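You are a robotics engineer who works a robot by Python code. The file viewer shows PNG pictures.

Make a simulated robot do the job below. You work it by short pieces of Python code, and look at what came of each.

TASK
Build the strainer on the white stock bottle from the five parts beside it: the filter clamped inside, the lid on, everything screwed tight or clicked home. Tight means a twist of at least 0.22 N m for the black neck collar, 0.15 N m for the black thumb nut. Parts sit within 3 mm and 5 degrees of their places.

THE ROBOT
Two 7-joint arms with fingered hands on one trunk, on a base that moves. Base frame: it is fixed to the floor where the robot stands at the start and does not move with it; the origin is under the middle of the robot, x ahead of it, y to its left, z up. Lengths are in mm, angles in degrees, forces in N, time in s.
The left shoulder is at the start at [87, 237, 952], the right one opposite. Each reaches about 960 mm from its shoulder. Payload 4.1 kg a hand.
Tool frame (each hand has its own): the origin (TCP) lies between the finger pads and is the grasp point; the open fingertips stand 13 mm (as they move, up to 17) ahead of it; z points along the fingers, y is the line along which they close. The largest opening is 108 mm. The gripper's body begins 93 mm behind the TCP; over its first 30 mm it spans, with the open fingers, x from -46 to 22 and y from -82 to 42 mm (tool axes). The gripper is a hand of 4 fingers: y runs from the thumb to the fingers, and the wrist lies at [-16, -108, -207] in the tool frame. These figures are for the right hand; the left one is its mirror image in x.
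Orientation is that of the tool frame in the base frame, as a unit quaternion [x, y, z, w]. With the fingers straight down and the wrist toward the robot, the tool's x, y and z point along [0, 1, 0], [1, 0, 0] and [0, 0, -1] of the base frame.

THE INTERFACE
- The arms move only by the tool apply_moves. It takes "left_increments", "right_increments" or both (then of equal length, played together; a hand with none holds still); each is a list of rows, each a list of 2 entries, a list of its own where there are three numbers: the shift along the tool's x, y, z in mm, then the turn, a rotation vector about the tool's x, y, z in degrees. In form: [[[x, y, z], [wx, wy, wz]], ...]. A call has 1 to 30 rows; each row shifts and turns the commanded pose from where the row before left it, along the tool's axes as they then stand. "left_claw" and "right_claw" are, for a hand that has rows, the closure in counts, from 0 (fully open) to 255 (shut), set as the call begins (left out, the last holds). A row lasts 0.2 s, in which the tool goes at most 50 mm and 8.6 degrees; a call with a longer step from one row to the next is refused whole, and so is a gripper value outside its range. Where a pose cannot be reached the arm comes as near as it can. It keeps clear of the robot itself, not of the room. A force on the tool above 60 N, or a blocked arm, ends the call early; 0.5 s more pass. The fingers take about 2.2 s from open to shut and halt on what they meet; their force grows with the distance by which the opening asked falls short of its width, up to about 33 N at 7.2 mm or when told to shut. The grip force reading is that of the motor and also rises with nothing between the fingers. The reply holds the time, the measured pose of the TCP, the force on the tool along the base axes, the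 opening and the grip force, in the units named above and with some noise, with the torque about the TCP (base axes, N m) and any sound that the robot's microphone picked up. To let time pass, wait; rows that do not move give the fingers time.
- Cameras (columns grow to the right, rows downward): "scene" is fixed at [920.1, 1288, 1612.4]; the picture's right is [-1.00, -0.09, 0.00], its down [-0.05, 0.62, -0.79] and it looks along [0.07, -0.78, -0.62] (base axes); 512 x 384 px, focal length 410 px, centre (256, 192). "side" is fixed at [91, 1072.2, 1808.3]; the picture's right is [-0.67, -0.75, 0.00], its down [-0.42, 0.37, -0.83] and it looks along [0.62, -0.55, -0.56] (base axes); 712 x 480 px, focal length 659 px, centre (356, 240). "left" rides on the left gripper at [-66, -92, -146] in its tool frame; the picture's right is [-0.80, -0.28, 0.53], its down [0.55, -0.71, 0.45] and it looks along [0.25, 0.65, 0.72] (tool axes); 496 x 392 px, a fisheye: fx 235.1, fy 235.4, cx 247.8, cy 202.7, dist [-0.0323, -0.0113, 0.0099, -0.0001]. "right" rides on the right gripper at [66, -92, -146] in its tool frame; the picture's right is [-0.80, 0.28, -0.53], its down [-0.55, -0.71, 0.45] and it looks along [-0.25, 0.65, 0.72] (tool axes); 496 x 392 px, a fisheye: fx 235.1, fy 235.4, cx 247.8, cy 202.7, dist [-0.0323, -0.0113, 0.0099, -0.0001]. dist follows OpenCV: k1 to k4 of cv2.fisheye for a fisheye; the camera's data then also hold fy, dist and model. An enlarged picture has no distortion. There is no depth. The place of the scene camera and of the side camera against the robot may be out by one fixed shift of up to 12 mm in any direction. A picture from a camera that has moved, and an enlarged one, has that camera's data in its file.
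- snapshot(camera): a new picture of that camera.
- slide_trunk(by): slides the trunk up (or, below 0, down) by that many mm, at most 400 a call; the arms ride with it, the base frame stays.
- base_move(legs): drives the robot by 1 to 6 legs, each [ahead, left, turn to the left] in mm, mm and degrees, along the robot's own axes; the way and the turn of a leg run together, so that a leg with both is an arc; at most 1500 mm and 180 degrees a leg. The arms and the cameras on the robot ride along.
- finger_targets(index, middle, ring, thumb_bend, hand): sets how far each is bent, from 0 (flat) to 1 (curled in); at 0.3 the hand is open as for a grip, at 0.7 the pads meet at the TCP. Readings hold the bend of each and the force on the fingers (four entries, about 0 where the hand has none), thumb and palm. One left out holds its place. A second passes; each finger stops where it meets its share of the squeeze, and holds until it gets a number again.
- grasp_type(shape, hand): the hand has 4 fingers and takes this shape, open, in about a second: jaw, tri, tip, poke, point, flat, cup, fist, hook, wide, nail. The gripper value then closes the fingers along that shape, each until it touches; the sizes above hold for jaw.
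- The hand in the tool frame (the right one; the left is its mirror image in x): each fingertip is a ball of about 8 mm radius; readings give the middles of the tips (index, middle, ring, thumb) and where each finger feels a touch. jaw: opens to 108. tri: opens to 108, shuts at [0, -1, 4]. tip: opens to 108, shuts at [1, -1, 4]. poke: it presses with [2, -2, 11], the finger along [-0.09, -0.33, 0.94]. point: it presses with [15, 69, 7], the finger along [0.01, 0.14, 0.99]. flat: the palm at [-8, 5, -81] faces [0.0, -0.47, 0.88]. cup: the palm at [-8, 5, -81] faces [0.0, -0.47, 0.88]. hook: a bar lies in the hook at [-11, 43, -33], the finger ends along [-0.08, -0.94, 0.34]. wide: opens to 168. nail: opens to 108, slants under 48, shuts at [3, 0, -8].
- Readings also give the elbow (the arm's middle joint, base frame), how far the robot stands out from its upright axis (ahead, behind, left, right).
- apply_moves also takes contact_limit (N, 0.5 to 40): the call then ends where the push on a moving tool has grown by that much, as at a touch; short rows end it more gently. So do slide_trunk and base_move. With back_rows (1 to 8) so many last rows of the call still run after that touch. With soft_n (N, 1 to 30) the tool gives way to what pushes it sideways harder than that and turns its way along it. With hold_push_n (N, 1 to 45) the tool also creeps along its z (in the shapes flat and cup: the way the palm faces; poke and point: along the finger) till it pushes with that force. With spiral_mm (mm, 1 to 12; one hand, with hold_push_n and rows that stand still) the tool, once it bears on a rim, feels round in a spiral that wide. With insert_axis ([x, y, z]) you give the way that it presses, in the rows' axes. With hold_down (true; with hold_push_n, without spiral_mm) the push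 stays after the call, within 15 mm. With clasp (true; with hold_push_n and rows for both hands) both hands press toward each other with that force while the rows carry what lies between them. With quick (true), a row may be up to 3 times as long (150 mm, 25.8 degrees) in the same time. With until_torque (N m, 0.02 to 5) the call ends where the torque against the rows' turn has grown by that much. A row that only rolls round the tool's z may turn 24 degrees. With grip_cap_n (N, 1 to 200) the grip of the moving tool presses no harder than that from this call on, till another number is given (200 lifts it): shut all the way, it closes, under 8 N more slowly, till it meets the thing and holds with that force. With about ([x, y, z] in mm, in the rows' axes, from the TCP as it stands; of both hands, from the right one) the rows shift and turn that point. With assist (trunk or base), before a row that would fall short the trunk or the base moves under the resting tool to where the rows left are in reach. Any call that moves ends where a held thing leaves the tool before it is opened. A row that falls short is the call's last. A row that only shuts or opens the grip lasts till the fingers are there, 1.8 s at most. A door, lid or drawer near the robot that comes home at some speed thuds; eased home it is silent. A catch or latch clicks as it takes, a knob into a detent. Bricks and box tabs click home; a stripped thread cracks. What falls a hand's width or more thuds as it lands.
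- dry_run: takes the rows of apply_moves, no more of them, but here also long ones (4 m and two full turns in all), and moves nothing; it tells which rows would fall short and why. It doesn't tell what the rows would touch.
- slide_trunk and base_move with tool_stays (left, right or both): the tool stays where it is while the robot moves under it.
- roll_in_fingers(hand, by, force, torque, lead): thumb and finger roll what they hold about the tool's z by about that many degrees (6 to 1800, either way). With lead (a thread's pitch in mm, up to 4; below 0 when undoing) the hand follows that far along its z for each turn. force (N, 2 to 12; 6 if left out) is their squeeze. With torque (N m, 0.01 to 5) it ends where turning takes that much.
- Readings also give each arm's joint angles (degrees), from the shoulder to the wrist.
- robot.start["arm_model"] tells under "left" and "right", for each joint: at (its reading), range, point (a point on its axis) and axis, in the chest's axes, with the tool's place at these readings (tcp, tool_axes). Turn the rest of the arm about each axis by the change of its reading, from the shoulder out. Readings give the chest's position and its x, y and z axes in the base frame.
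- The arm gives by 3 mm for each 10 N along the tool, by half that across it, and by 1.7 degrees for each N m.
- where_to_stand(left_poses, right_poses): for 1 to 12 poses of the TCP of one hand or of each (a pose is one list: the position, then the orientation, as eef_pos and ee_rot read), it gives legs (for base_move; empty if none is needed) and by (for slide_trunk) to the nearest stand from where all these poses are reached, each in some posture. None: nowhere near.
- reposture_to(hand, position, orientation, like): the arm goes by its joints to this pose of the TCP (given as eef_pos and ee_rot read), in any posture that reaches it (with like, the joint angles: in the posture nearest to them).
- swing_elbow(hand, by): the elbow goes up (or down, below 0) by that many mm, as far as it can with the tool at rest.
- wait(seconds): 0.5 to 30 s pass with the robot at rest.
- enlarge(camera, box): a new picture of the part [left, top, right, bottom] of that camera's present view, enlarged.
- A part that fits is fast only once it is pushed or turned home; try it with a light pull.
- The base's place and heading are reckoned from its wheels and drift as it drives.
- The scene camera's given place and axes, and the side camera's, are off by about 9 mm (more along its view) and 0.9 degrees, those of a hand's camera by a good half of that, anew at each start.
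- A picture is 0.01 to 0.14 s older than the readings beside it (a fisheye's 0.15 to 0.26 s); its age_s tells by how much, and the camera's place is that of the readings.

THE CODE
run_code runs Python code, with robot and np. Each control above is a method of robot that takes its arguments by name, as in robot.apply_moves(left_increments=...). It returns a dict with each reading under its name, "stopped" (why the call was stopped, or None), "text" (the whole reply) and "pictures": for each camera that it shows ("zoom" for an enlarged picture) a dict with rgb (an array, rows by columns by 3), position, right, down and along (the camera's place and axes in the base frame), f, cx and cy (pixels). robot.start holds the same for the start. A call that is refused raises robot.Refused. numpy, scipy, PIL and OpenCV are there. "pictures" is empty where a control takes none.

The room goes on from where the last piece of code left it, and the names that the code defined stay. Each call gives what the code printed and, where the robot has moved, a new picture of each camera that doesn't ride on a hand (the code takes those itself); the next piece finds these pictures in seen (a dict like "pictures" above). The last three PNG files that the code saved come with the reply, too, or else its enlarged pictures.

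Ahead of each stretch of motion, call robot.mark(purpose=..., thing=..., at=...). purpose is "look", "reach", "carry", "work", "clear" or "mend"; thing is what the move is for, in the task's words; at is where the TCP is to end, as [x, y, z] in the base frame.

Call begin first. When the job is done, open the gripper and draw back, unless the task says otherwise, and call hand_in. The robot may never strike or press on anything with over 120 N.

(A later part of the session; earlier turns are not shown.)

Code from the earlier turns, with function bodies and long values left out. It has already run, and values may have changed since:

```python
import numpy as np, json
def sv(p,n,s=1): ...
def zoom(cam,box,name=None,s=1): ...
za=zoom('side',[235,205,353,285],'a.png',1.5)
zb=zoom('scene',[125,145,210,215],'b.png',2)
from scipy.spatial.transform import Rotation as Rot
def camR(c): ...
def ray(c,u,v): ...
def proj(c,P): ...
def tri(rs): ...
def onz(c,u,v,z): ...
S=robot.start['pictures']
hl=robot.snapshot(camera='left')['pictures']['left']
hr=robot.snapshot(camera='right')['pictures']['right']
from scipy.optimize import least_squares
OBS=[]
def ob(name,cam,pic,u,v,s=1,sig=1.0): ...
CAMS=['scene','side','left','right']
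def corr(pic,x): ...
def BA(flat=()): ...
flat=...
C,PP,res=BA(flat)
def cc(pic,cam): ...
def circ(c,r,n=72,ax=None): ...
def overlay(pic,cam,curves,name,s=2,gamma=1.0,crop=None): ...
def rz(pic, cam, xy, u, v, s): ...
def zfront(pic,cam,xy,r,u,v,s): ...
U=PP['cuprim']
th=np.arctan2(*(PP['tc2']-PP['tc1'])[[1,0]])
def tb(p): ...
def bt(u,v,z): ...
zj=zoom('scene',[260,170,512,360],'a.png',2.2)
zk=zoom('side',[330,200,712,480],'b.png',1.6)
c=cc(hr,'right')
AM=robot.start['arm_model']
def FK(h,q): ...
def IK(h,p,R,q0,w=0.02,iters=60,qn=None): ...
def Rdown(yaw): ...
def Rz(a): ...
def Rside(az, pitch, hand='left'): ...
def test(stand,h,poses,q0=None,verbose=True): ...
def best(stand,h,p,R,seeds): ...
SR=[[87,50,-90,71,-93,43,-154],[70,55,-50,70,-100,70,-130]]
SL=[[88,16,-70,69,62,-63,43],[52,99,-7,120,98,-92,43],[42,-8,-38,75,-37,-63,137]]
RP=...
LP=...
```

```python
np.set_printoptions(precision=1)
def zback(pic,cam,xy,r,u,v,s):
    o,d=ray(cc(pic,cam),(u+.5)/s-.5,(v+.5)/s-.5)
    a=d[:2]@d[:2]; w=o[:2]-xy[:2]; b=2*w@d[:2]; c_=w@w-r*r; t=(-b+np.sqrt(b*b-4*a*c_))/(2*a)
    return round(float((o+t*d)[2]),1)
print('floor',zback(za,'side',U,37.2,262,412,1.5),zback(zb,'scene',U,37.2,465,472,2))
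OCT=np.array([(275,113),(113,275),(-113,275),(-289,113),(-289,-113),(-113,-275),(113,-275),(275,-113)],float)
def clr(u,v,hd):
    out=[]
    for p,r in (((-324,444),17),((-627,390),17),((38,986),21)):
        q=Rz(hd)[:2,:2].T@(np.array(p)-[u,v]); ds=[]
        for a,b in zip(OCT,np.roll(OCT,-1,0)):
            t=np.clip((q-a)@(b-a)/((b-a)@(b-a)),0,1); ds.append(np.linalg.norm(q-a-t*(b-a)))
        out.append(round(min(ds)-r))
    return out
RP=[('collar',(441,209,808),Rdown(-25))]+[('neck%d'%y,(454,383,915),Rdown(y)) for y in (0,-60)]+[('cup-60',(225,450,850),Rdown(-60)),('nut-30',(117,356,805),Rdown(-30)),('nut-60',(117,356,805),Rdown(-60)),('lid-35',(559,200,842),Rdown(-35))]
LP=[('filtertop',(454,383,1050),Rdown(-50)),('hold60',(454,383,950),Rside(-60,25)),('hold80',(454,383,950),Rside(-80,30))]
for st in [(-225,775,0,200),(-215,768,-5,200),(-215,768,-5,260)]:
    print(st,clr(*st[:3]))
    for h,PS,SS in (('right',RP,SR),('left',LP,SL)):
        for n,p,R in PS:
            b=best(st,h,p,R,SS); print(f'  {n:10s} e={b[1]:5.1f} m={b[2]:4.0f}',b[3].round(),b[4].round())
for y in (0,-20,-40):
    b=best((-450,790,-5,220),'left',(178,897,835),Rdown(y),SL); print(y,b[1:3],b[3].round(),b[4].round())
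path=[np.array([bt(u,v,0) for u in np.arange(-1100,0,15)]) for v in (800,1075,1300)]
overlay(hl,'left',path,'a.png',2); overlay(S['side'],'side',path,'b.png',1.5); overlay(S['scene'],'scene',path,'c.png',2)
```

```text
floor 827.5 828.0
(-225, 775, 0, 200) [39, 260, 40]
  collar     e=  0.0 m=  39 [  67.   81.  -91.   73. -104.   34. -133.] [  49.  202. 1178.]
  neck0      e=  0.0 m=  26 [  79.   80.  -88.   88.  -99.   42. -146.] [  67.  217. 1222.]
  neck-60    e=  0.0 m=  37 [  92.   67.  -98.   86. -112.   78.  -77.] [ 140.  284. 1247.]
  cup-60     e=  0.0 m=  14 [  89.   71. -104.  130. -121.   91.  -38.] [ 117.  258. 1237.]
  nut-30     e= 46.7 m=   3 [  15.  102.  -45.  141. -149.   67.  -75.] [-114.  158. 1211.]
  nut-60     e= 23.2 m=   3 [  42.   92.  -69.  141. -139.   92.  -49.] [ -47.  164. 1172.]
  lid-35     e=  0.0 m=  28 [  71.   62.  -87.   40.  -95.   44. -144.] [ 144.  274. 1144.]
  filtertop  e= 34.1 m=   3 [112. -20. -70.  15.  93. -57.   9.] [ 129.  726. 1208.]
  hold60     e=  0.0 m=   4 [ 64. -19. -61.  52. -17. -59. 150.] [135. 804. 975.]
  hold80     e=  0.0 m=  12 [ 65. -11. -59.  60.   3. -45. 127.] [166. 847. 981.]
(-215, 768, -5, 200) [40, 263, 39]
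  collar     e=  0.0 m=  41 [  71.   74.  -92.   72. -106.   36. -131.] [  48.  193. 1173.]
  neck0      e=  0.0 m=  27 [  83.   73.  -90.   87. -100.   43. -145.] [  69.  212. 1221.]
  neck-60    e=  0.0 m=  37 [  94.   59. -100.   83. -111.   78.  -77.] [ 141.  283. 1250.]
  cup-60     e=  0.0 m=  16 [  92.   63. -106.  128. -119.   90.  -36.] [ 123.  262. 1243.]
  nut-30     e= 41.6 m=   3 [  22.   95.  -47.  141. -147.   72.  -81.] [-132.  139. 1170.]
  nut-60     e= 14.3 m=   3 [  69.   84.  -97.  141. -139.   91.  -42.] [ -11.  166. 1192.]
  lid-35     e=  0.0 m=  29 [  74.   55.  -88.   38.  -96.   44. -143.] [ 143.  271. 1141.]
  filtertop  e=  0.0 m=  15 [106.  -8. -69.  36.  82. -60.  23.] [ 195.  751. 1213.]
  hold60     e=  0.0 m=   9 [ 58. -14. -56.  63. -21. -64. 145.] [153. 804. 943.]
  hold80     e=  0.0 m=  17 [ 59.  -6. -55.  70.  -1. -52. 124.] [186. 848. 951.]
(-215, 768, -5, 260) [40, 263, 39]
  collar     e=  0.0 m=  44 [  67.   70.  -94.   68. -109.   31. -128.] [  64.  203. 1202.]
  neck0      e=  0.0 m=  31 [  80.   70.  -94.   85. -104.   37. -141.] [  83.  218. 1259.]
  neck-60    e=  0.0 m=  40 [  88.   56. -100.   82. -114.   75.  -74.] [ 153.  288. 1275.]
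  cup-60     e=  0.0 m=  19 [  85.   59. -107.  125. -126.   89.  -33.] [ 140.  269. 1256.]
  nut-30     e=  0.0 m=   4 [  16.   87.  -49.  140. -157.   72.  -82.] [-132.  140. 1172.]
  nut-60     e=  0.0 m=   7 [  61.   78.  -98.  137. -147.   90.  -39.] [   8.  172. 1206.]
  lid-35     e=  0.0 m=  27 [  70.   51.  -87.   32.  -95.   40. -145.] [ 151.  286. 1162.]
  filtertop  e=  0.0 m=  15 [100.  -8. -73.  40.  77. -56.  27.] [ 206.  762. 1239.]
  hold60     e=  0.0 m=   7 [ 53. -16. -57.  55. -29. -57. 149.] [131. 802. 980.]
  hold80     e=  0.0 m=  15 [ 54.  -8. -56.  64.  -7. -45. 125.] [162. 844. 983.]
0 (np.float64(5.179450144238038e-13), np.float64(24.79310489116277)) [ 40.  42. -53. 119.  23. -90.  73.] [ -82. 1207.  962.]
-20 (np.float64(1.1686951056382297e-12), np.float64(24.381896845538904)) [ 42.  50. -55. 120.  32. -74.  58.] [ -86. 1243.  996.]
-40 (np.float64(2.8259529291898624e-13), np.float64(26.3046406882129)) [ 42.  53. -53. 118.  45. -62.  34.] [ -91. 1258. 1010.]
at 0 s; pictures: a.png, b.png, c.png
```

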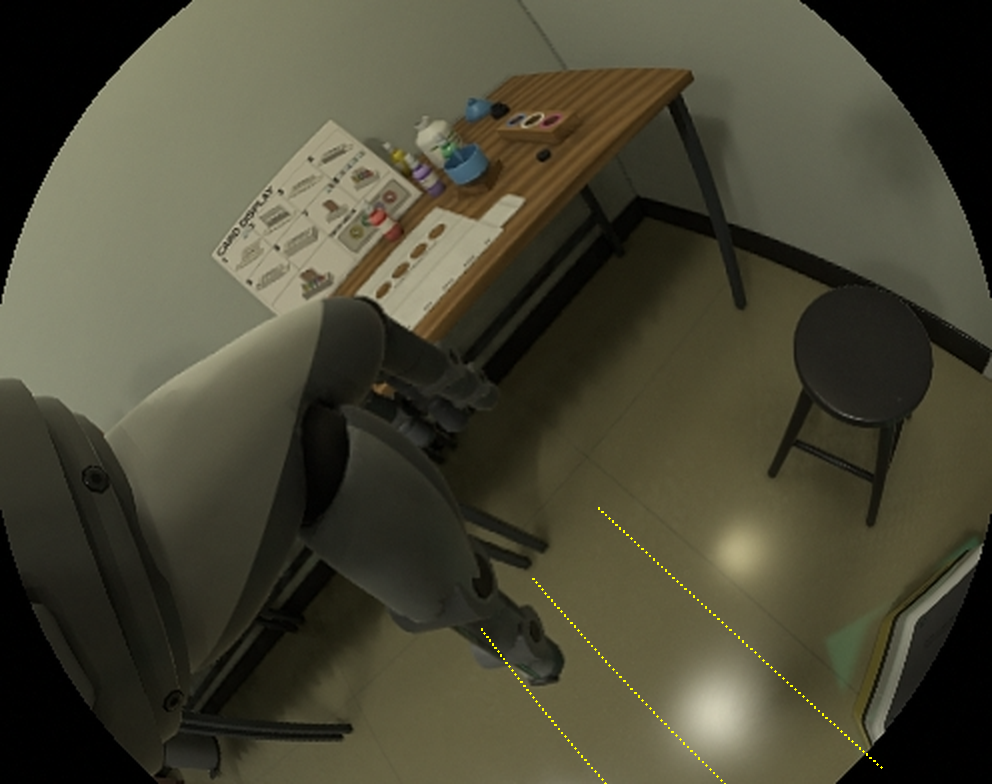

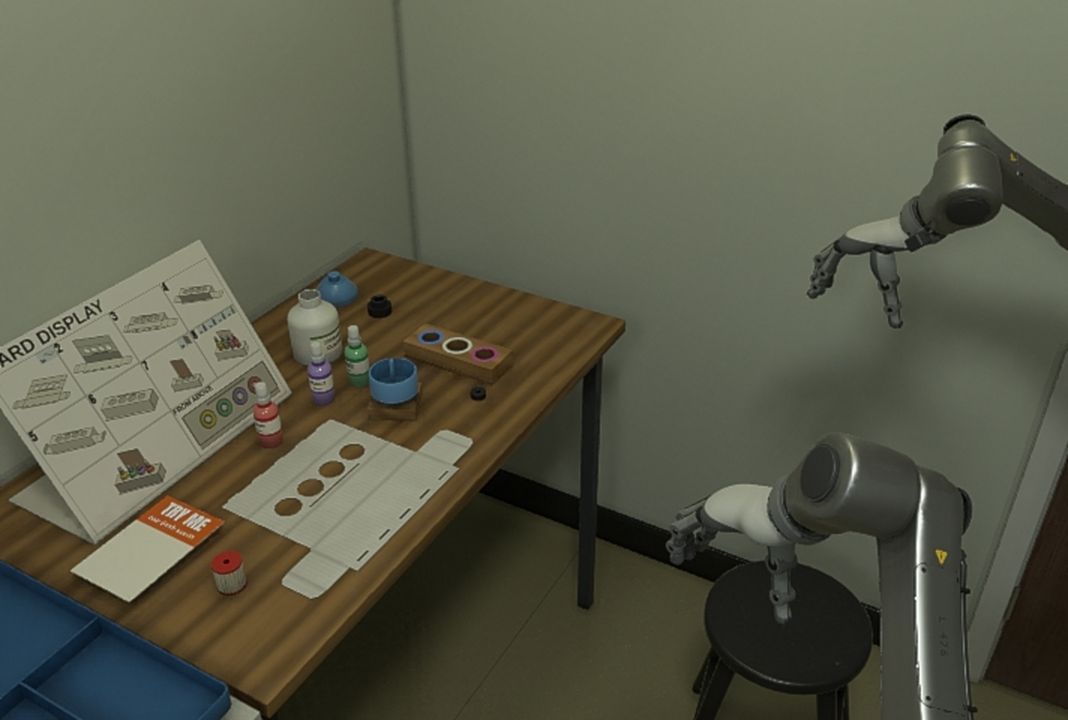

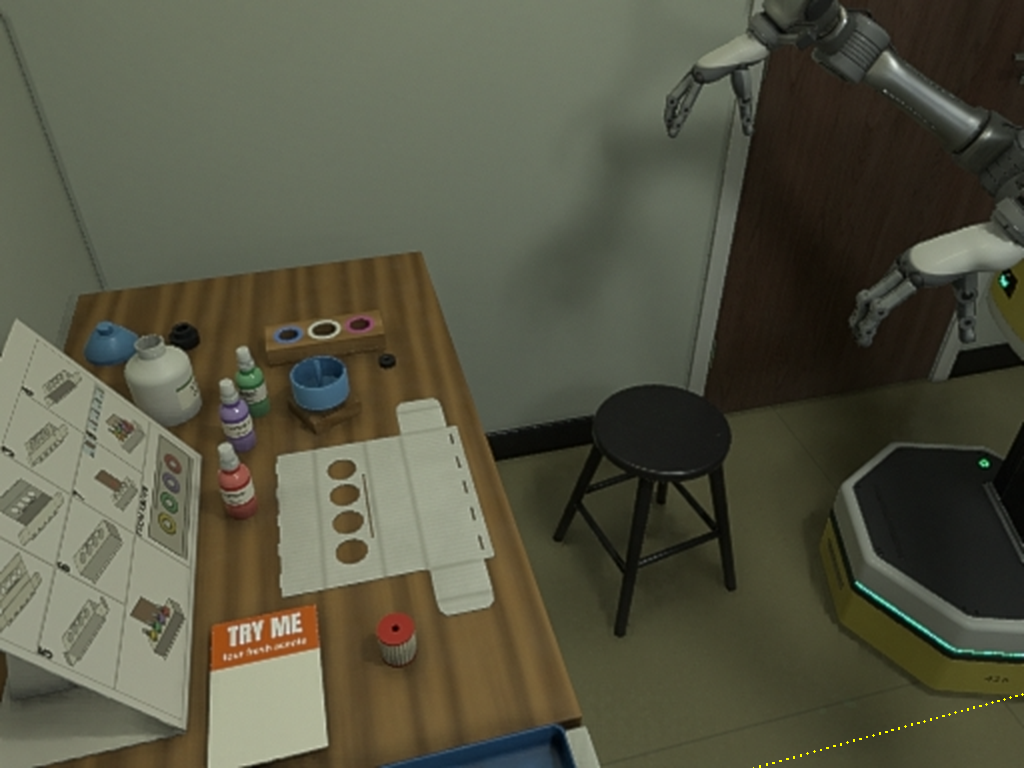

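```python
thd=np.degrees(th); RT=Rz(thd)
def pose_b(p,R): return list(map(float,np.r_[bt(*p),Rot.from_matrix(RT@R).as_quat()]))
for st in [(-205,762,-10,240),(-215,765,-12,240)]:
    print(st,clr(*st[:3]))
    for h,PS,SS in (('right',RP+[('filt%d'%y,(178,897,835),Rdown(y)) for y in (0,20,40)],SR),('left',LP,SL)):
        for n,p,R in PS:
            b=best(st,h,p,R,SS); print(f'  {n:10s} e={b[1]:5.1f} m={b[2]:4.0f}',b[3].round(),b[4].round())
    print(bt(st[0],st[1],0),st[2]+thd)
r=robot.where_to_stand(left_poses=[pose_b(p,R) for n,p,R in LP],right_poses=[pose_b(p,R) for n,p,R in RP]); print(r['text'])
```

```text
(-205, 762, -10, 240) [42, 265, 32]
  collar     e=  0.0 m=  43 [  72.   65.  -95.   68. -109.   34. -129.] [  57.  194. 1189.]
  neck0      e=  0.0 m=  30 [  83.   64.  -93.   84. -103.   39. -142.] [  79.  213. 1246.]
  neck-60    e=  0.0 m=  39 [  92.   50. -100.   80. -112.   76.  -75.] [ 148.  288. 1268.]
  cup-60     e=  0.0 m=  20 [  91.   53. -108.  124. -122.   88.  -34.] [ 136.  270. 1257.]
  nut-30     e=  2.7 m=   3 [  26.   84.  -53.  141. -153.   76.  -85.] [-141.  131. 1144.]
  nut-60     e=  0.0 m=   6 [  69.   73. -101.  138. -143.   91.  -39.] [   8.  166. 1198.]
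  lid-35     e=  0.0 m=  27 [  74.   45.  -88.   31.  -96.   42. -145.] [ 147.  282. 1151.]
  filt0      e=  0.0 m=  17 [ 106.   -6.  -99.  101. -122.   78.  -52.] [ 202.  652. 1245.]
  filt20     e=  0.0 m=  24 [  99.    1.  -96.  107. -132.   73.  -70.] [ 220.  600. 1221.]
  filt40     e=  0.0 m=  28 [  95.    7.  -95.  109. -136.   61.  -91.] [ 227.  552. 1207.]
  filtertop  e=  0.0 m=  28 [ 96.   5. -71.  59.  70. -61.  38.] [ 264.  791. 1223.]
  hold60     e=  0.0 m=  12 [ 48. -11. -52.  67. -29. -64. 143.] [151. 802. 939.]
  hold80     e=  0.0 m=  20 [ 50.  -3. -52.  75.  -7. -52. 122.] [185. 845. 946.]
[773.6 509.3   0. ] 9.31971163425763
(-215, 765, -12, 240) [45, 257, 37]
  collar     e=  0.0 m=  39 [  72.   61.  -95.   63. -106.   34. -133.] [  50.  204. 1180.]
  neck0      e=  0.0 m=  27 [  84.   60.  -93.   80. -100.   39. -145.] [  71.  222. 1239.]
  neck-60    e=  0.0 m=  41 [  93.   46. -100.   75. -111.   74.  -78.] [ 137.  299. 1263.]
  cup-60     e=  0.0 m=  23 [  91.   51. -107.  121. -122.   87.  -36.] [ 118.  273. 1258.]
  nut-30     e=  0.0 m=   5 [  31.   82.  -56.  139. -152.   76.  -87.] [-150.  134. 1139.]
  nut-60     e=  0.0 m=   9 [  71.   70. -101.  135. -141.   90.  -41.] [  -5.  171. 1200.]
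  lid-35     e=  0.0 m=  17 [  72.   37.  -76.   19. -101.   44. -155.] [ 146.  315. 1130.]
  filt0      e=  0.0 m=  17 [ 106.   -6.  -98.  100. -122.   77.  -55.] [ 188.  642. 1242.]
  filt20     e=  0.0 m=  24 [  99.    1.  -95.  105. -132.   72.  -73.] [ 204.  589. 1218.]
  filt40     e=  0.0 m=  29 [  95.    7.  -95.  107. -135.   59.  -94.] [ 210.  545. 1208.]
  filtertop  e=  0.0 m=  30 [ 95.   7. -71.  59.  70. -61.  37.] [ 261.  790. 1221.]
  hold60     e=  0.0 m=  13 [ 48. -10. -50.  67. -30. -63. 142.] [146. 800. 938.]
  hold80     e=  0.0 m=  21 [ 50.  -2. -50.  75.  -7. -52. 121.] [181. 843. 944.]
[763.2 508.8   0. ] 7.319711634257629
legs: [[900.0, 450.0, 0.0]]
by: 300.0
at 0 s; pictures: scene, side
```

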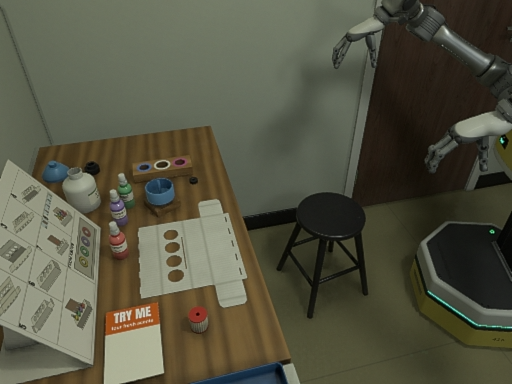

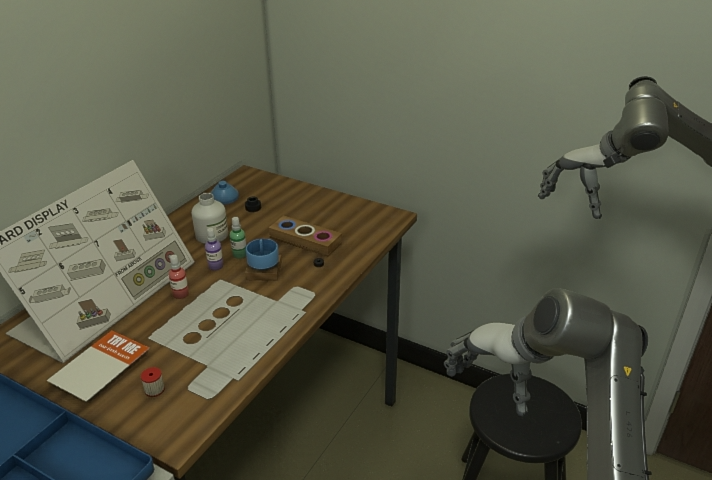

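```python
def twist(a,b):
    # a,b = (u,v,heading): leg of constant twist
    d=Rz(a[2])[:2,:2].T@(np.array(b[:2],float)-a[:2]); w=np.radians(b[2]-a[2])
    if abs(w)<1e-6: return [float(d[0]),float(d[1]),0.]
    V=np.array([[np.sin(w),-(1-np.cos(w))],[1-np.cos(w),np.sin(w)]])/w
    t=np.linalg.solve(V,d); return [float(t[0]),float(t[1]),float(np.degrees(w))]
def here(r): x,y,h=r['robot x, y, heading']; t=tb([x,y,0]); return (t[0],t[1],h-thd)
robot.mark(purpose='reach',thing='filter',at=[float(x) for x in PP['filter']])
r=robot.slide_trunk(by=250); print(r['stopped'],r['left_eef_pos'],r['right_eef_pos'])
a=here(r); w1=(-850,795,-10); w2=(-450,805,-10)
legs=[twist(a,w1),twist(w1,w2)]; print(legs)
r=robot.base_move(legs=legs); print(r['text']); print(here(r)); LAST=r
```

```text
None [498.4, 430.9, 1293.1] [691.5, -50.1, 1344.0]
[[179.67646681465308, 315.0156064558598, 9.519711634257629], [392.186619428214, 79.30734859689422, 0.0]]
t: 9.2
left_eef_pos: [931.4, 987.2, 1293.8]
left_ee_rot: [0.644, 0.765, -0.001, -0.001]
left_contact_force: [0.4, 0.8, 0.3]
left_ft_torque: [-0.01, -0.04, -0.03]
left_width: 107.6
left_finger_force: 0.2
left_shape: jaw
left_bend: [0.3, 0.3, 0.3, 0.3]
left_finger forces: [0.1, 0.1, 0.0, 0.1, 0.0, 0.1]
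left_fingertips: [[-9.4, 61.5, 3.6], [10.2, 61.6, 3.6], [28.7, 62.5, -0.8], [6.7, -61.4, 2.0]]
left_joint angles: [51.7, 99.2, -6.6, 120.5, 98.4, -92.5, 43.4]
left_elbow: [564.8, 1096.5, 1305.9]
right_eef_pos: [1205.6, 546.7, 1345.5]
right_ee_rot: [0.644, 0.765, -0.001, 0.0]
right_contact_force: [0.2, 0.5, 0.2]
right_ft_torque: [-0.01, -0.02, -0.02]
right_width: 107.9
right_finger_force: 0.1
right_shape: jaw
right_bend: [0.3, 0.3, 0.3, 0.3]
right_finger forces: [0.0, 0.1, 0.1, 0.0, 0.0, 0.0]
right_fingertips: [[9.8, 60.9, 3.7], [-9.8, 62.5, 4.7], [-28.1, 62.0, -0.7], [-6.6, -61.2, 2.2]]
right_joint angles: [111.8, 42.1, -59.8, 62.1, -102.7, 95.2, -137.2]
right_elbow: [983.6, 236.3, 1406.6]
trunk travel left (down, up): [-701.0, 239.0]
robot x, y, heading: [516.6, 473.7, 9.9]
stands out: [772.0, 289.0, 678.0, 395.0]
chest position: [521.6, 480.0, 1193.9]
chest axes: [[0.9851, 0.1717, -0.0034], [-0.1717, 0.9852, -0.0015], [0.0031, 0.0021, 1.0]]
(np.float64(-459.2807920527971), np.float64(813.4482961780769), np.float64(-9.419711634257629))
at 9 s; pictures: scene, side
```

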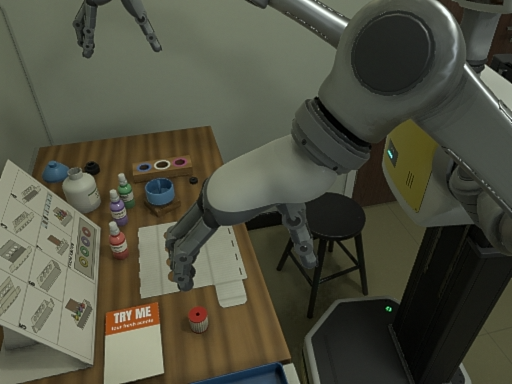

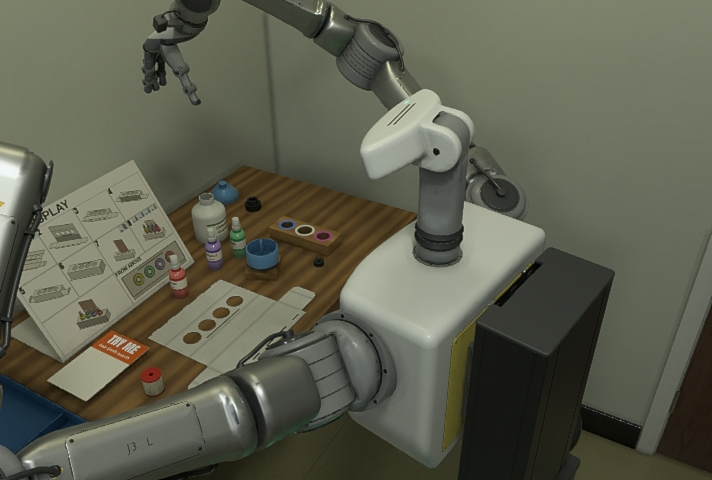

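```python
hl1=robot.snapshot(camera='left')['pictures']['left'];hr1=robot.snapshot(camera='right')['pictures']['right']
pts=[np.array([v for k,v in PP.items()])]
overlay(hl1,'left',pts,'a.png',2); overlay(hr1,'right',pts,'b.png',2)
```

```text
at 9 s; pictures: a.png, b.png
```

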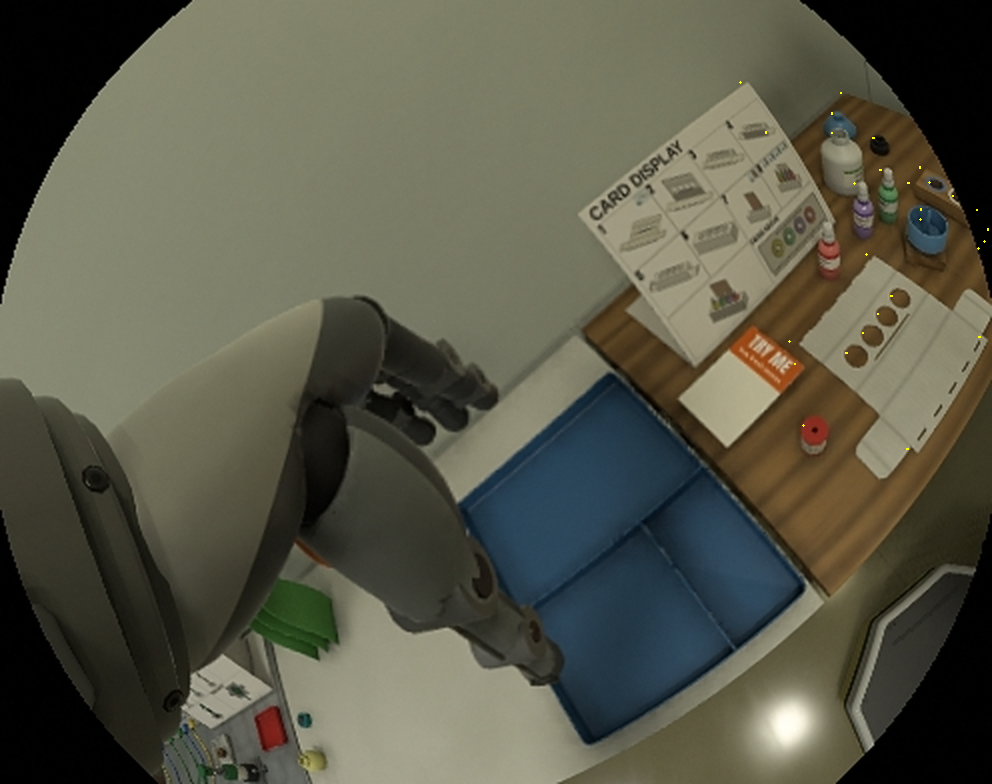

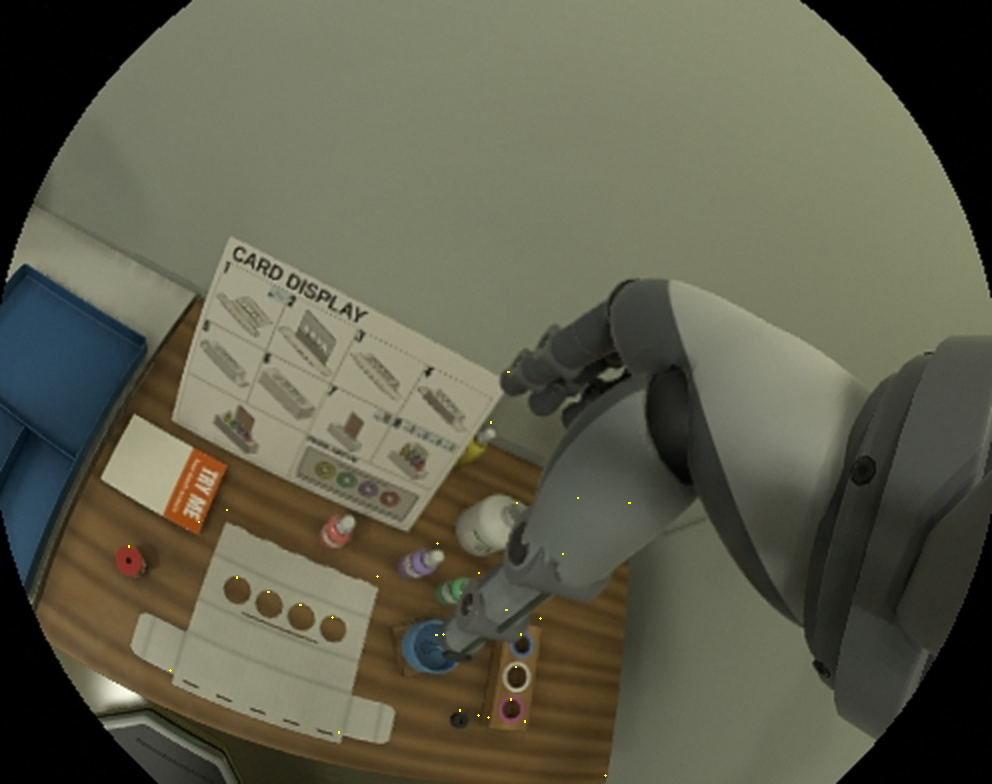

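```python
y1=zoom('left',[375,120,496,245],'a.png',2.2)
y2=zoom('right',[50,245,200,385],'b.png',2.2)
y3=zoom('right',[180,245,290,375],'c.png',2.2)
```

```text
at 9 s; pictures: a.png, b.png, c.png
```

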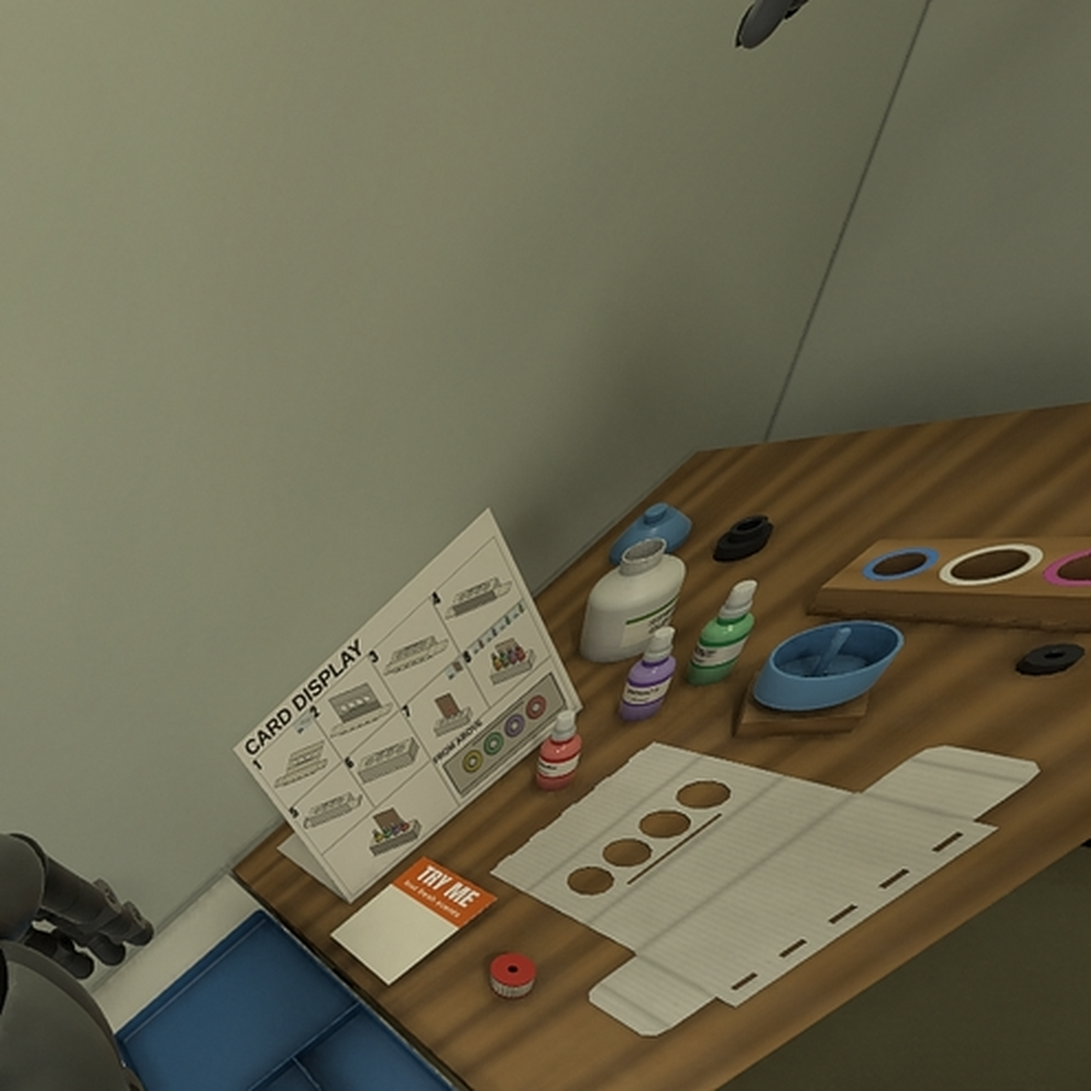

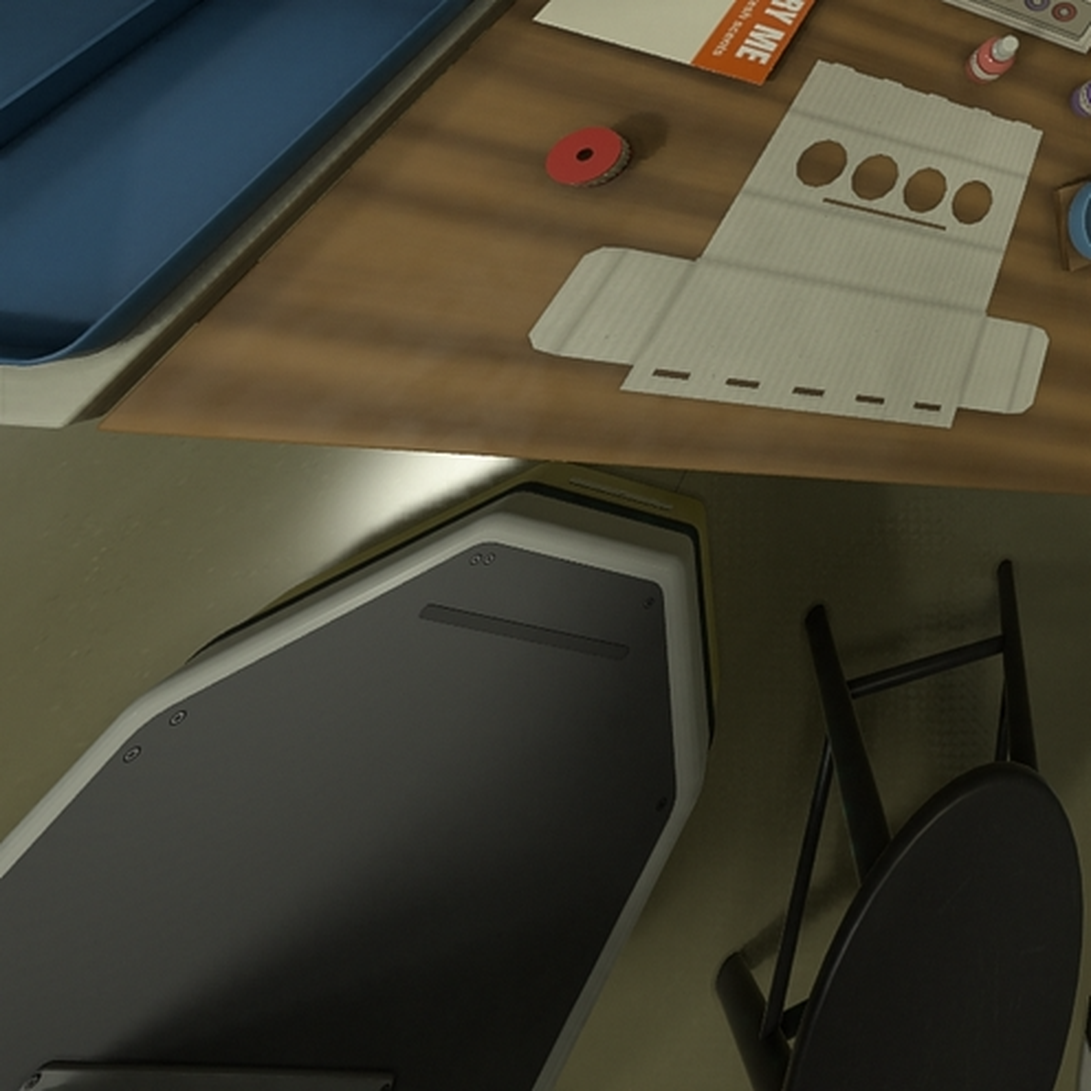

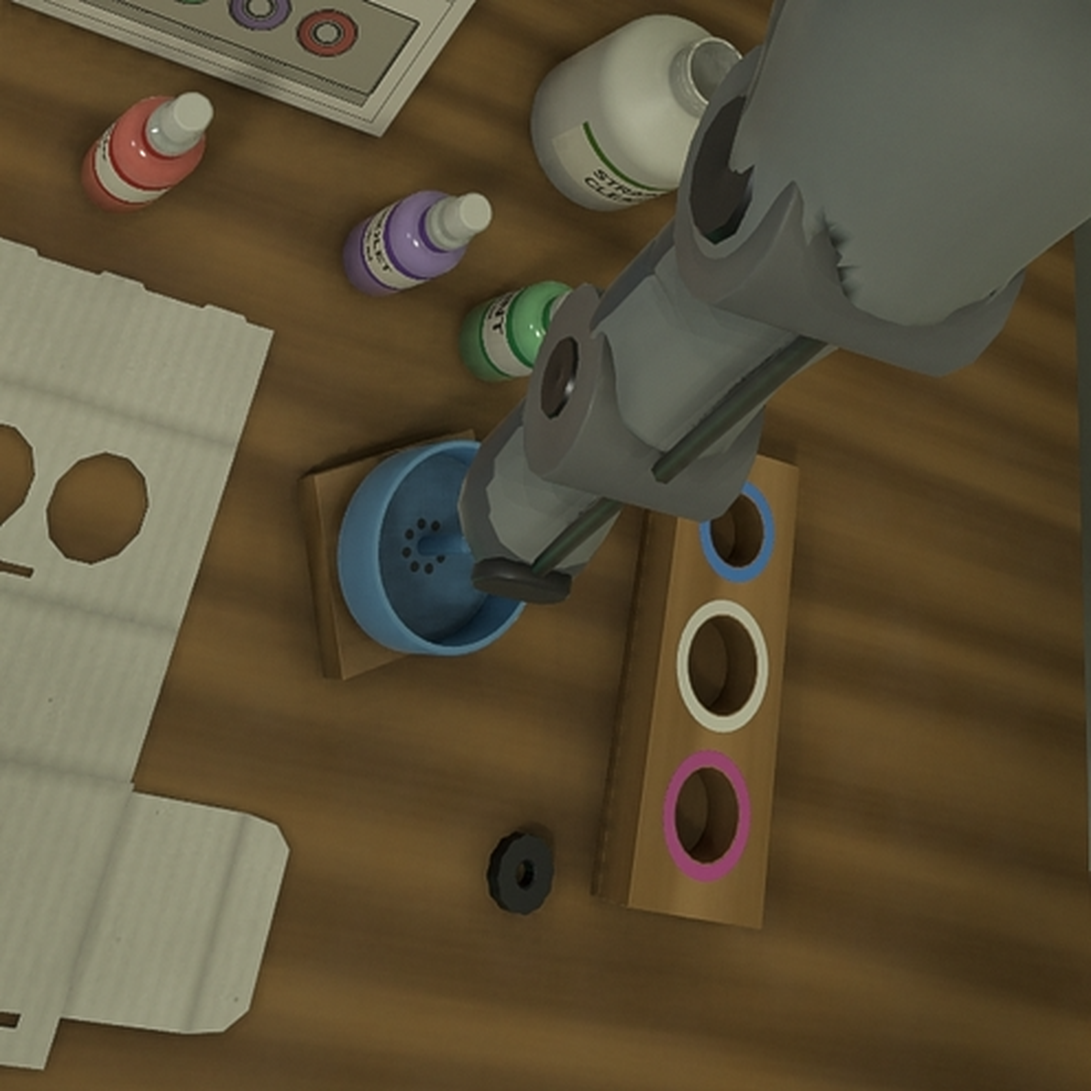

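```python
OBS=[o+(0,) if len(o)==6 else o for o in OBS]
STOP=1
def ob(name,cam,pic,u,v,s=1,sig=1.0): OBS.append((name,cam,{k:x for k,x in pic.items() if k!='rgb'},(u+.5)/s-.5,(v+.5)/s-.5,sig,STOP if cam in('left','right') else 0))
for n,u,v in [('filter',513,969),('c1',653,743),('c2',490,873),('c3',733,1007),('c4',998,828),('h1',703,794),('h2',665,823),('h3',627,852),('h4',591,881),('try',497,897),('ptop',488,508),('neck',647,548),('rblue',902,565),('rwhite',991,566),('nut',1052,655),('tc2',698,451)]: ob(n,'left',y1,u,v,2.2,0.7)
for n,u,v in [('filter',584,155),('c2',819,61),('c1',1042,131),('c3',620,390),('c4',951,428),('h4',821,163),('h3',874,177),('h2',925,190),('h1',973,203),('try',762,84),('foot2',815,612),('foot1',1006,566)]: ob(n,'right',y2,u,v,2.2,0.7 if n[:2]!='fo' else 3)
for n,u,v in [('c1',273,331),('c4',44,1070),('h1',98,508),('rwhite',722,666),('rpink',707,816),('rblue',737,530),('nut',525,873),('rc1',629,906),('rc2',761,928),('rc4',798,466),('violet',475,211)]: ob(n,'right',y3,u,v,2.2,0.7)
ob('foot2','scene',zj,228,650,2.2,2);ob('foot1','scene',zj,91,440,2.2,2)
CEN={1:np.array([516.6,473.7,0])}
def drift(c,k,D):
    if k==0: return c
    d=D[k]; R=Rz(d[2]); c=dict(c); c['position']=R@(np.array(c['position'])-CEN[k])+CEN[k]+[d[0],d[1],0]
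    for a in('right','down','along'): c[a]=R@np.array(c[a])
    return c
def vkey(o): return (o[1],)+tuple(np.round(np.array(o[2]['position'])/3).astype(int)) if o[1] in('left','right') else None
from scipy.sparse import lil_matrix
def BA(flat=(),init=None):
    names=sorted({o[0] for o in OBS}); ks=sorted(CEN); 
    views=[]; vi=[]
    for o in OBS:
        if o[1] not in('left','right'): vi.append(-1); continue
        p=np.array(o[2]['position']); j=next((j for j,(c,q) in enumerate(views) if c==o[1] and np.linalg.norm(q-p)<2),None)
        if j is None: views.append((o[1],p)); j=len(views)-1
        vi.append(j)
    p0=[PP[n] if n in PP else tri([ray(drift(corr(o[2],C[o[1]]),o[6],D),o[3],o[4]) for o in OBS if o[0]==n])[0] for n in names]
    groups={}
    for i,o in enumerate(OBS): groups.setdefault((o[1],o[6],vi[i],o[2]['f'],o[2]['cx'],o[2]['cy'],tuple(o[2]['position'])),[]).append(i)
    n1=24+3*len(ks); n2=n1+6*len(views); idx={n:i for i,n in enumerate(names)}
    UV=np.array([[o[3],o[4]] for o in OBS]); SG=np.array([o[5] for o in OBS]); PI=np.array([idx[o[0]] for o in OBS])
    def f(x):
        C_={c:x[6*i:6*i+6] for i,c in enumerate(CAMS)}; D_={k:x[24+3*i:27+3*i] for i,k in enumerate(ks)}; V=x[n1:n2].reshape(-1,6); Pp=x[n2:].reshape(-1,3); r=np.zeros((len(OBS),2))
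        for g,ii in groups.items():
            c=drift(corr(OBS[ii[0]][2],C_[g[0]]+(V[g[2]] if g[2]>=0 else 0)),g[1],D_)
            r[ii]=(proj(c,Pp[PI[ii]])-UV[ii])/SG[ii,None]
        out=[r.ravel()]+[C_[c]/([9,9,12,.55,.55,.55] if c in('scene','side') else [3,3,3,.3,.3,.3]) for c in CAMS]+[D_[k]/[30,30,2] for k in ks]+[(V/[.6,.6,.6,.08,.08,.08]).ravel()]
        for g in flat:
            zs=Pp[[idx[n] for n in g],2]; out.append((zs-zs.mean())/0.4)
        return np.concatenate(out)
    x0=np.r_[np.concatenate([C[c] for c in CAMS]),np.concatenate([D[k] for k in ks]),np.zeros(6*len(views)),np.ravel(p0)]
    s=least_squares(f,x0,loss='soft_l1',x_scale='jac',max_nfev=30); x=s.x
    res=f(x)[:2*len(OBS)].reshape(-1,2)
    print('rms',np.sqrt((res**2).mean()))
    for o,r_ in zip(OBS,res):
        if np.abs(r_).max()>2: print('outlier',o[0],o[1],o[6],r_)
    print('views',x[n1:n2].reshape(-1,6).round(2))
    return {c:x[6*i:6*i+6] for i,c in enumerate(CAMS)},{k:x[24+3*i:27+3*i] for i,k in enumerate(ks)},dict(zip(names,x[n2:].reshape(-1,3)))
D={1:np.zeros(3)}
import time; t0=time.time()
np.set_printoptions(precision=2)
C,D,PP=BA(flat); print(time.time()-t0)
print(C,D)
for k in ['neck','collar','lid','cuprim','stud','filter','nut','c1','foot1','foot2','tc1','tc2','rb1']: print(k,PP[k],tb(PP[k]))
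def cc(pic,cam): return drift(corr(pic,C[cam]),STOP if cam in('left','right') else 0,D)
def w2r(p): # true (camera) frame -> the robot's reckoned frame
    d=D[STOP]; return Rz(-d[2])@(np.array(p,float)-CEN[STOP]-[d[0],d[1],0])+CEN[STOP]
def r2w(p):
    d=D[STOP]; return Rz(d[2])@(np.array(p,float)-CEN[STOP])+CEN[STOP]+[d[0],d[1],0]
print('robot true',tb(r2w(CEN[1])),9.9+D[1][2]-thd)
```

```text
rms 0.4336062397580598
outlier rc1 right 0 [-0.47 -2.29]
views [[-0.1  -0.14  0.09  0.02 -0.04 -0.  ]
 [-0.02  0.16 -0.08  0.   -0.02 -0.  ]
 [ 0.04  0.05 -0.03 -0.02  0.02  0.02]
 [ 0.02 -0.07  0.03  0.    0.01 -0.01]]
11.469482660293579
{'scene': array([ 2.63,  5.87,  5.26, -0.39,  0.22,  0.35]), 'side': array([-0.66,  3.34, -6.72,  0.38, -0.66, -0.05]), 'left': array([-1.75, -3.19,  1.77,  0.11, -0.18,  0.27]), 'right': array([ 0.05,  3.  , -1.45,  0.04, -0.27, -0.19])} {1: array([14.06, 12.49, -0.06])}
neck [1520.96  369.07  913.42] [453.9  382.43 913.42]
collar [1565.71  200.75  820.53] [440.45 208.79 820.53]
lid [1679.91  230.98  839.65] [558.22 199.53 839.65]
cuprim [1282.32  356.71  863.87] [224.62 449.72 863.87]
stud [1282.73  356.72  885.45] [225.   449.59 885.45]
filter [1090.63  763.09  833.54] [178.16 896.63 833.54]
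nut [1211.48  232.3   800.58] [116.61 355.75 800.58]
c1 [1324.64  462.56  791.07] [299.58 535.6  791.07]
foot1 [ 918.87 -123.06  -24.68] [-277.1   117.2   -24.68]
foot2 [767.33 153.7  -18.38] [-328.53  428.52  -18.38]
tc1 [1218.63 -141.69  791.09] [ -0.38   0.45 791.09]
tc2 [1822.01   69.3   791.06] [638.82  -0.05 791.06]
rb1 [1221.64  192.27  790.16] [112.95 314.61 790.16]
robot true [-441.88  820.59    0.  ] -9.476859525521439
at 9 s; pictures: none, as the robot has not moved
```

```python
from scipy.spatial.transform import Slerp
from scipy.interpolate import BSpline
def cur(h,r=None):
    r=r or LAST; return np.array(r[h+'_eef_pos'],float),Rot.from_quat(r[h+'_ee_rot']).as_matrix()
def curve(pts,n=400):
    pts=np.array(pts,float); k=min(3,len(pts)-1); m=len(pts)
    t=np.r_[[0]*k,np.linspace(0,1,m-k+1),[1]*k]; c=BSpline(t,pts,k)(np.linspace(0,1,n))
    s=np.r_[0,np.cumsum(np.linalg.norm(np.diff(c,axis=0),axis=1))]; return c,s
def prof(n,ramp=2):
    w=np.array([min(1,(i+.75)/(ramp+.75),(n-i-.25)/(ramp+.75)) for i in range(n)]); return np.r_[0,np.cumsum(w)/w.sum()]
def plan(p0,R0,pts,R1,v=40,w=7,n=None,rs=(0,1),ramp=2):
    c,s=curve([p0]+list(pts)); sl=Slerp([0,1],Rot.from_matrix([R0,R1]))
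    for N_ in ([n] if n else range(1,60)):
        f=prof(N_,ramp); ps=np.array([[np.interp(x*s[-1],s,c[:,j]) for j in range(3)] for x in f])
        Rs=sl(np.clip((f-rs[0])/(rs[1]-rs[0]),0,1)).as_matrix()
        rows=torows(ps,Rs)
        if max(np.linalg.norm(r_[0]) for r_ in rows)<=v and max(np.linalg.norm(r_[1]) for r_ in rows)<=w: break
    return rows,ps,Rs
def torows(ps,Rs):
    return [[[float(x) for x in Rs[i].T@(ps[i+1]-ps[i])],[float(x) for x in Rot.from_matrix(Rs[i].T@Rs[i+1]).as_rotvec(degrees=True)]] for i in range(len(ps)-1)]
def Rb(R): return Rz(-D[STOP][2])@RT@R   # table-frame orientation -> robot frame
def pb(u,v,z): return w2r(bt(u,v,z))
def show(r,hs=('left','right')):
    print('t',r['t'],'stopped',r['stopped'])
    for l in r['text'].split('\n'):
        if not any(l.startswith(k) for k in ('left_','right_','t:','trunk travel','robot x','stands out','chest')): print('  >',l)
    for h in hs:
        p,R=cur(h,r); Rt=RT.T@Rz(D[STOP][2])@R
        print(h,'pos',p,'tab',tb(r2w(p)),'yaw %.1f'%np.degrees(np.arctan2(Rt[1,1],Rt[0,1])),'z',R[:,2].round(3).tolist(),'F',r[h+'_contact_force'],'T',r[h+'_ft_torque'],'w',r[h+'_width'],'gf',r[h+'_finger_force'])
        print('   q',r[h+'_joint angles'],'elb',tb(r2w(r[h+'_elbow'])).round(),'tips',r[h+'_fingertips'],'ff',r[h+'_finger forces'])
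def do(hs=None,**kw):
    global LAST
    r=robot.apply_moves(**kw); LAST=r
    show(r,hs or [h for h in('left','right') if h+'_increments' in kw]); return r
def mk(purpose,thing,p): robot.mark(purpose=purpose,thing=thing,at=[float(x) for x in p])
Fp=w2r(PP['filter']); R1=Rb(Rdown(-30))
p0,R0=cur('left'); tgt=Fp+[0,0,55]
rows,ps,Rs=plan(p0,R0,[tgt+[0,0,150],tgt],R1)
print(len(rows),robot.dry_run(left_increments=rows)['text'])
mk('reach','filter',Fp+[0,0,3])
LAST=robot.grasp_type(shape='tri',hand='left')
r=do(left_increments=rows,left_claw=100)
hl2=robot.snapshot(camera='left')['pictures']['left']; overlay(hl2,'left',[circ(PP['filter'],20)],'a.png',2)
```

```text
15 every row is in reach
left fingertips at the last pose, as now bent (base frame): [[1135.0, 729.0, 886.0], [1140.0, 747.0, 886.0], [1143.0, 765.0, 890.0], [1018.0, 767.0, 888.0]]
t 14.2 stopped None
  > left joints allow a turn about the tool's z of: [230.0, -110.0]
left pos [1076.8  747.7  889.6] tab [177.49 893.2  889.6 ] yaw -29.7 z [0.001, -0.007, -1.0] F [-0.1, -0.1, -0.6] T [0.0, 0.02, 0.02] w 65.5 gf 0.1
   q [39.7, 52.4, -50.3, 125.5, 35.9, -74.7, 52.4] elb [ -54. 1265. 1030.] tips [[-8.4, 40.8, 4.3], [10.7, 41.4, 5.6], [26.9, -8.0, -59.7], [3.8, -40.0, 2.9]] ff [0.0, 0.0, 0.0, 0.0, 0.1, 0.1]
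at 14 s; pictures: scene, side, a.png
```

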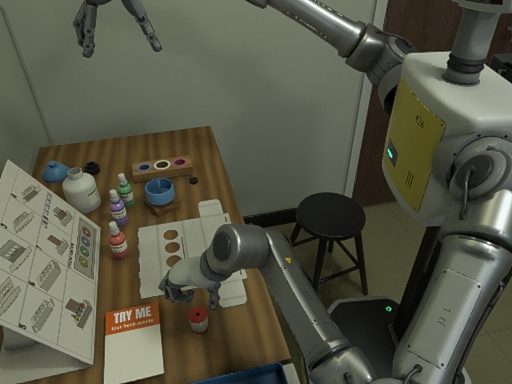

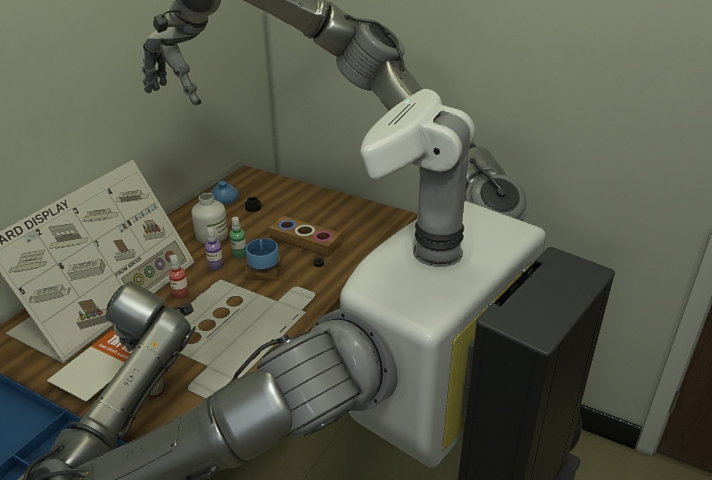

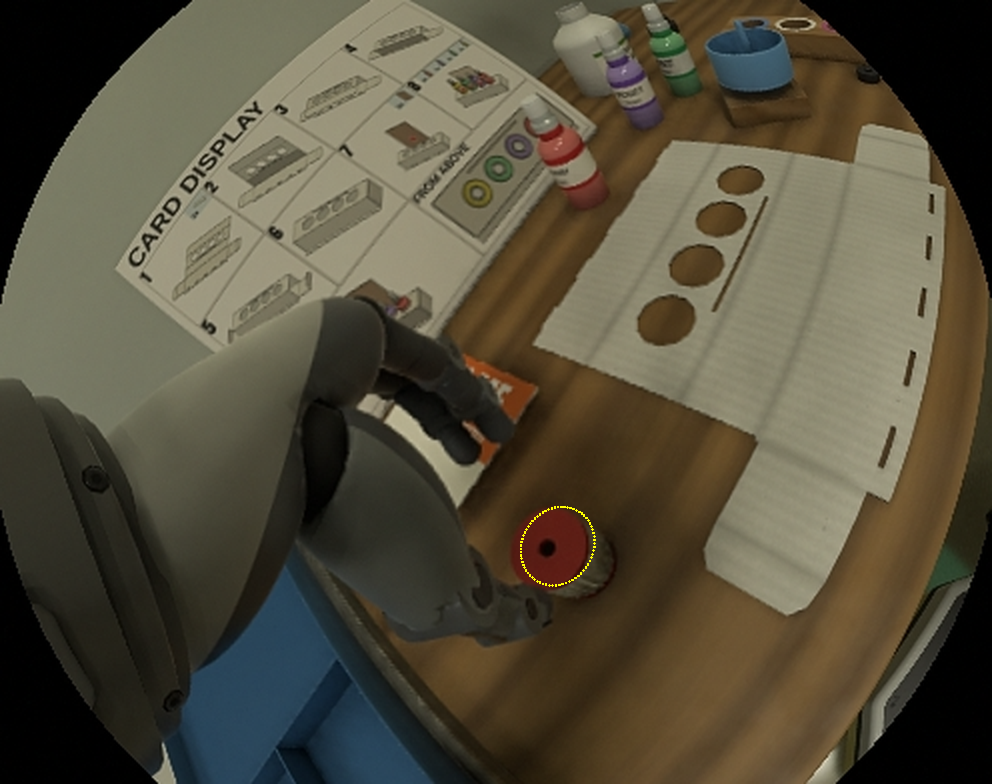

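```python
y4=zoom('left',[215,190,325,325],'a.png',2.2)
y5=zoom('left',[255,20,485,260],'b.png',2.2)
y6=zoom('scene',[150,270,235,334],None)
p,R=cur('left'); tips=[r2w(p+R@np.array(t)) for t in LAST['left_fingertips']]
def ball(c,cam_pos,r=8):
    d=c-cam_pos; d/=np.linalg.norm(d); a=np.cross(d,[0,0,1.]); a/=np.linalg.norm(a); b=np.cross(d,a)
    return circ(c,r,36,np.c_[a,b,d])
overlay(y6,'scene',[ball(t,cc(y6,'scene')['position']) for t in tips]+[circ(PP['filter'],20)],'c.png',2)
overlay(y4,'left',[ball(t,cc(y4,'left')['position']) for t in tips]+[circ(PP['filter'],20)],'a.png',2.2)
```

```text
at 14 s; pictures: b.png, c.png, a.png
```

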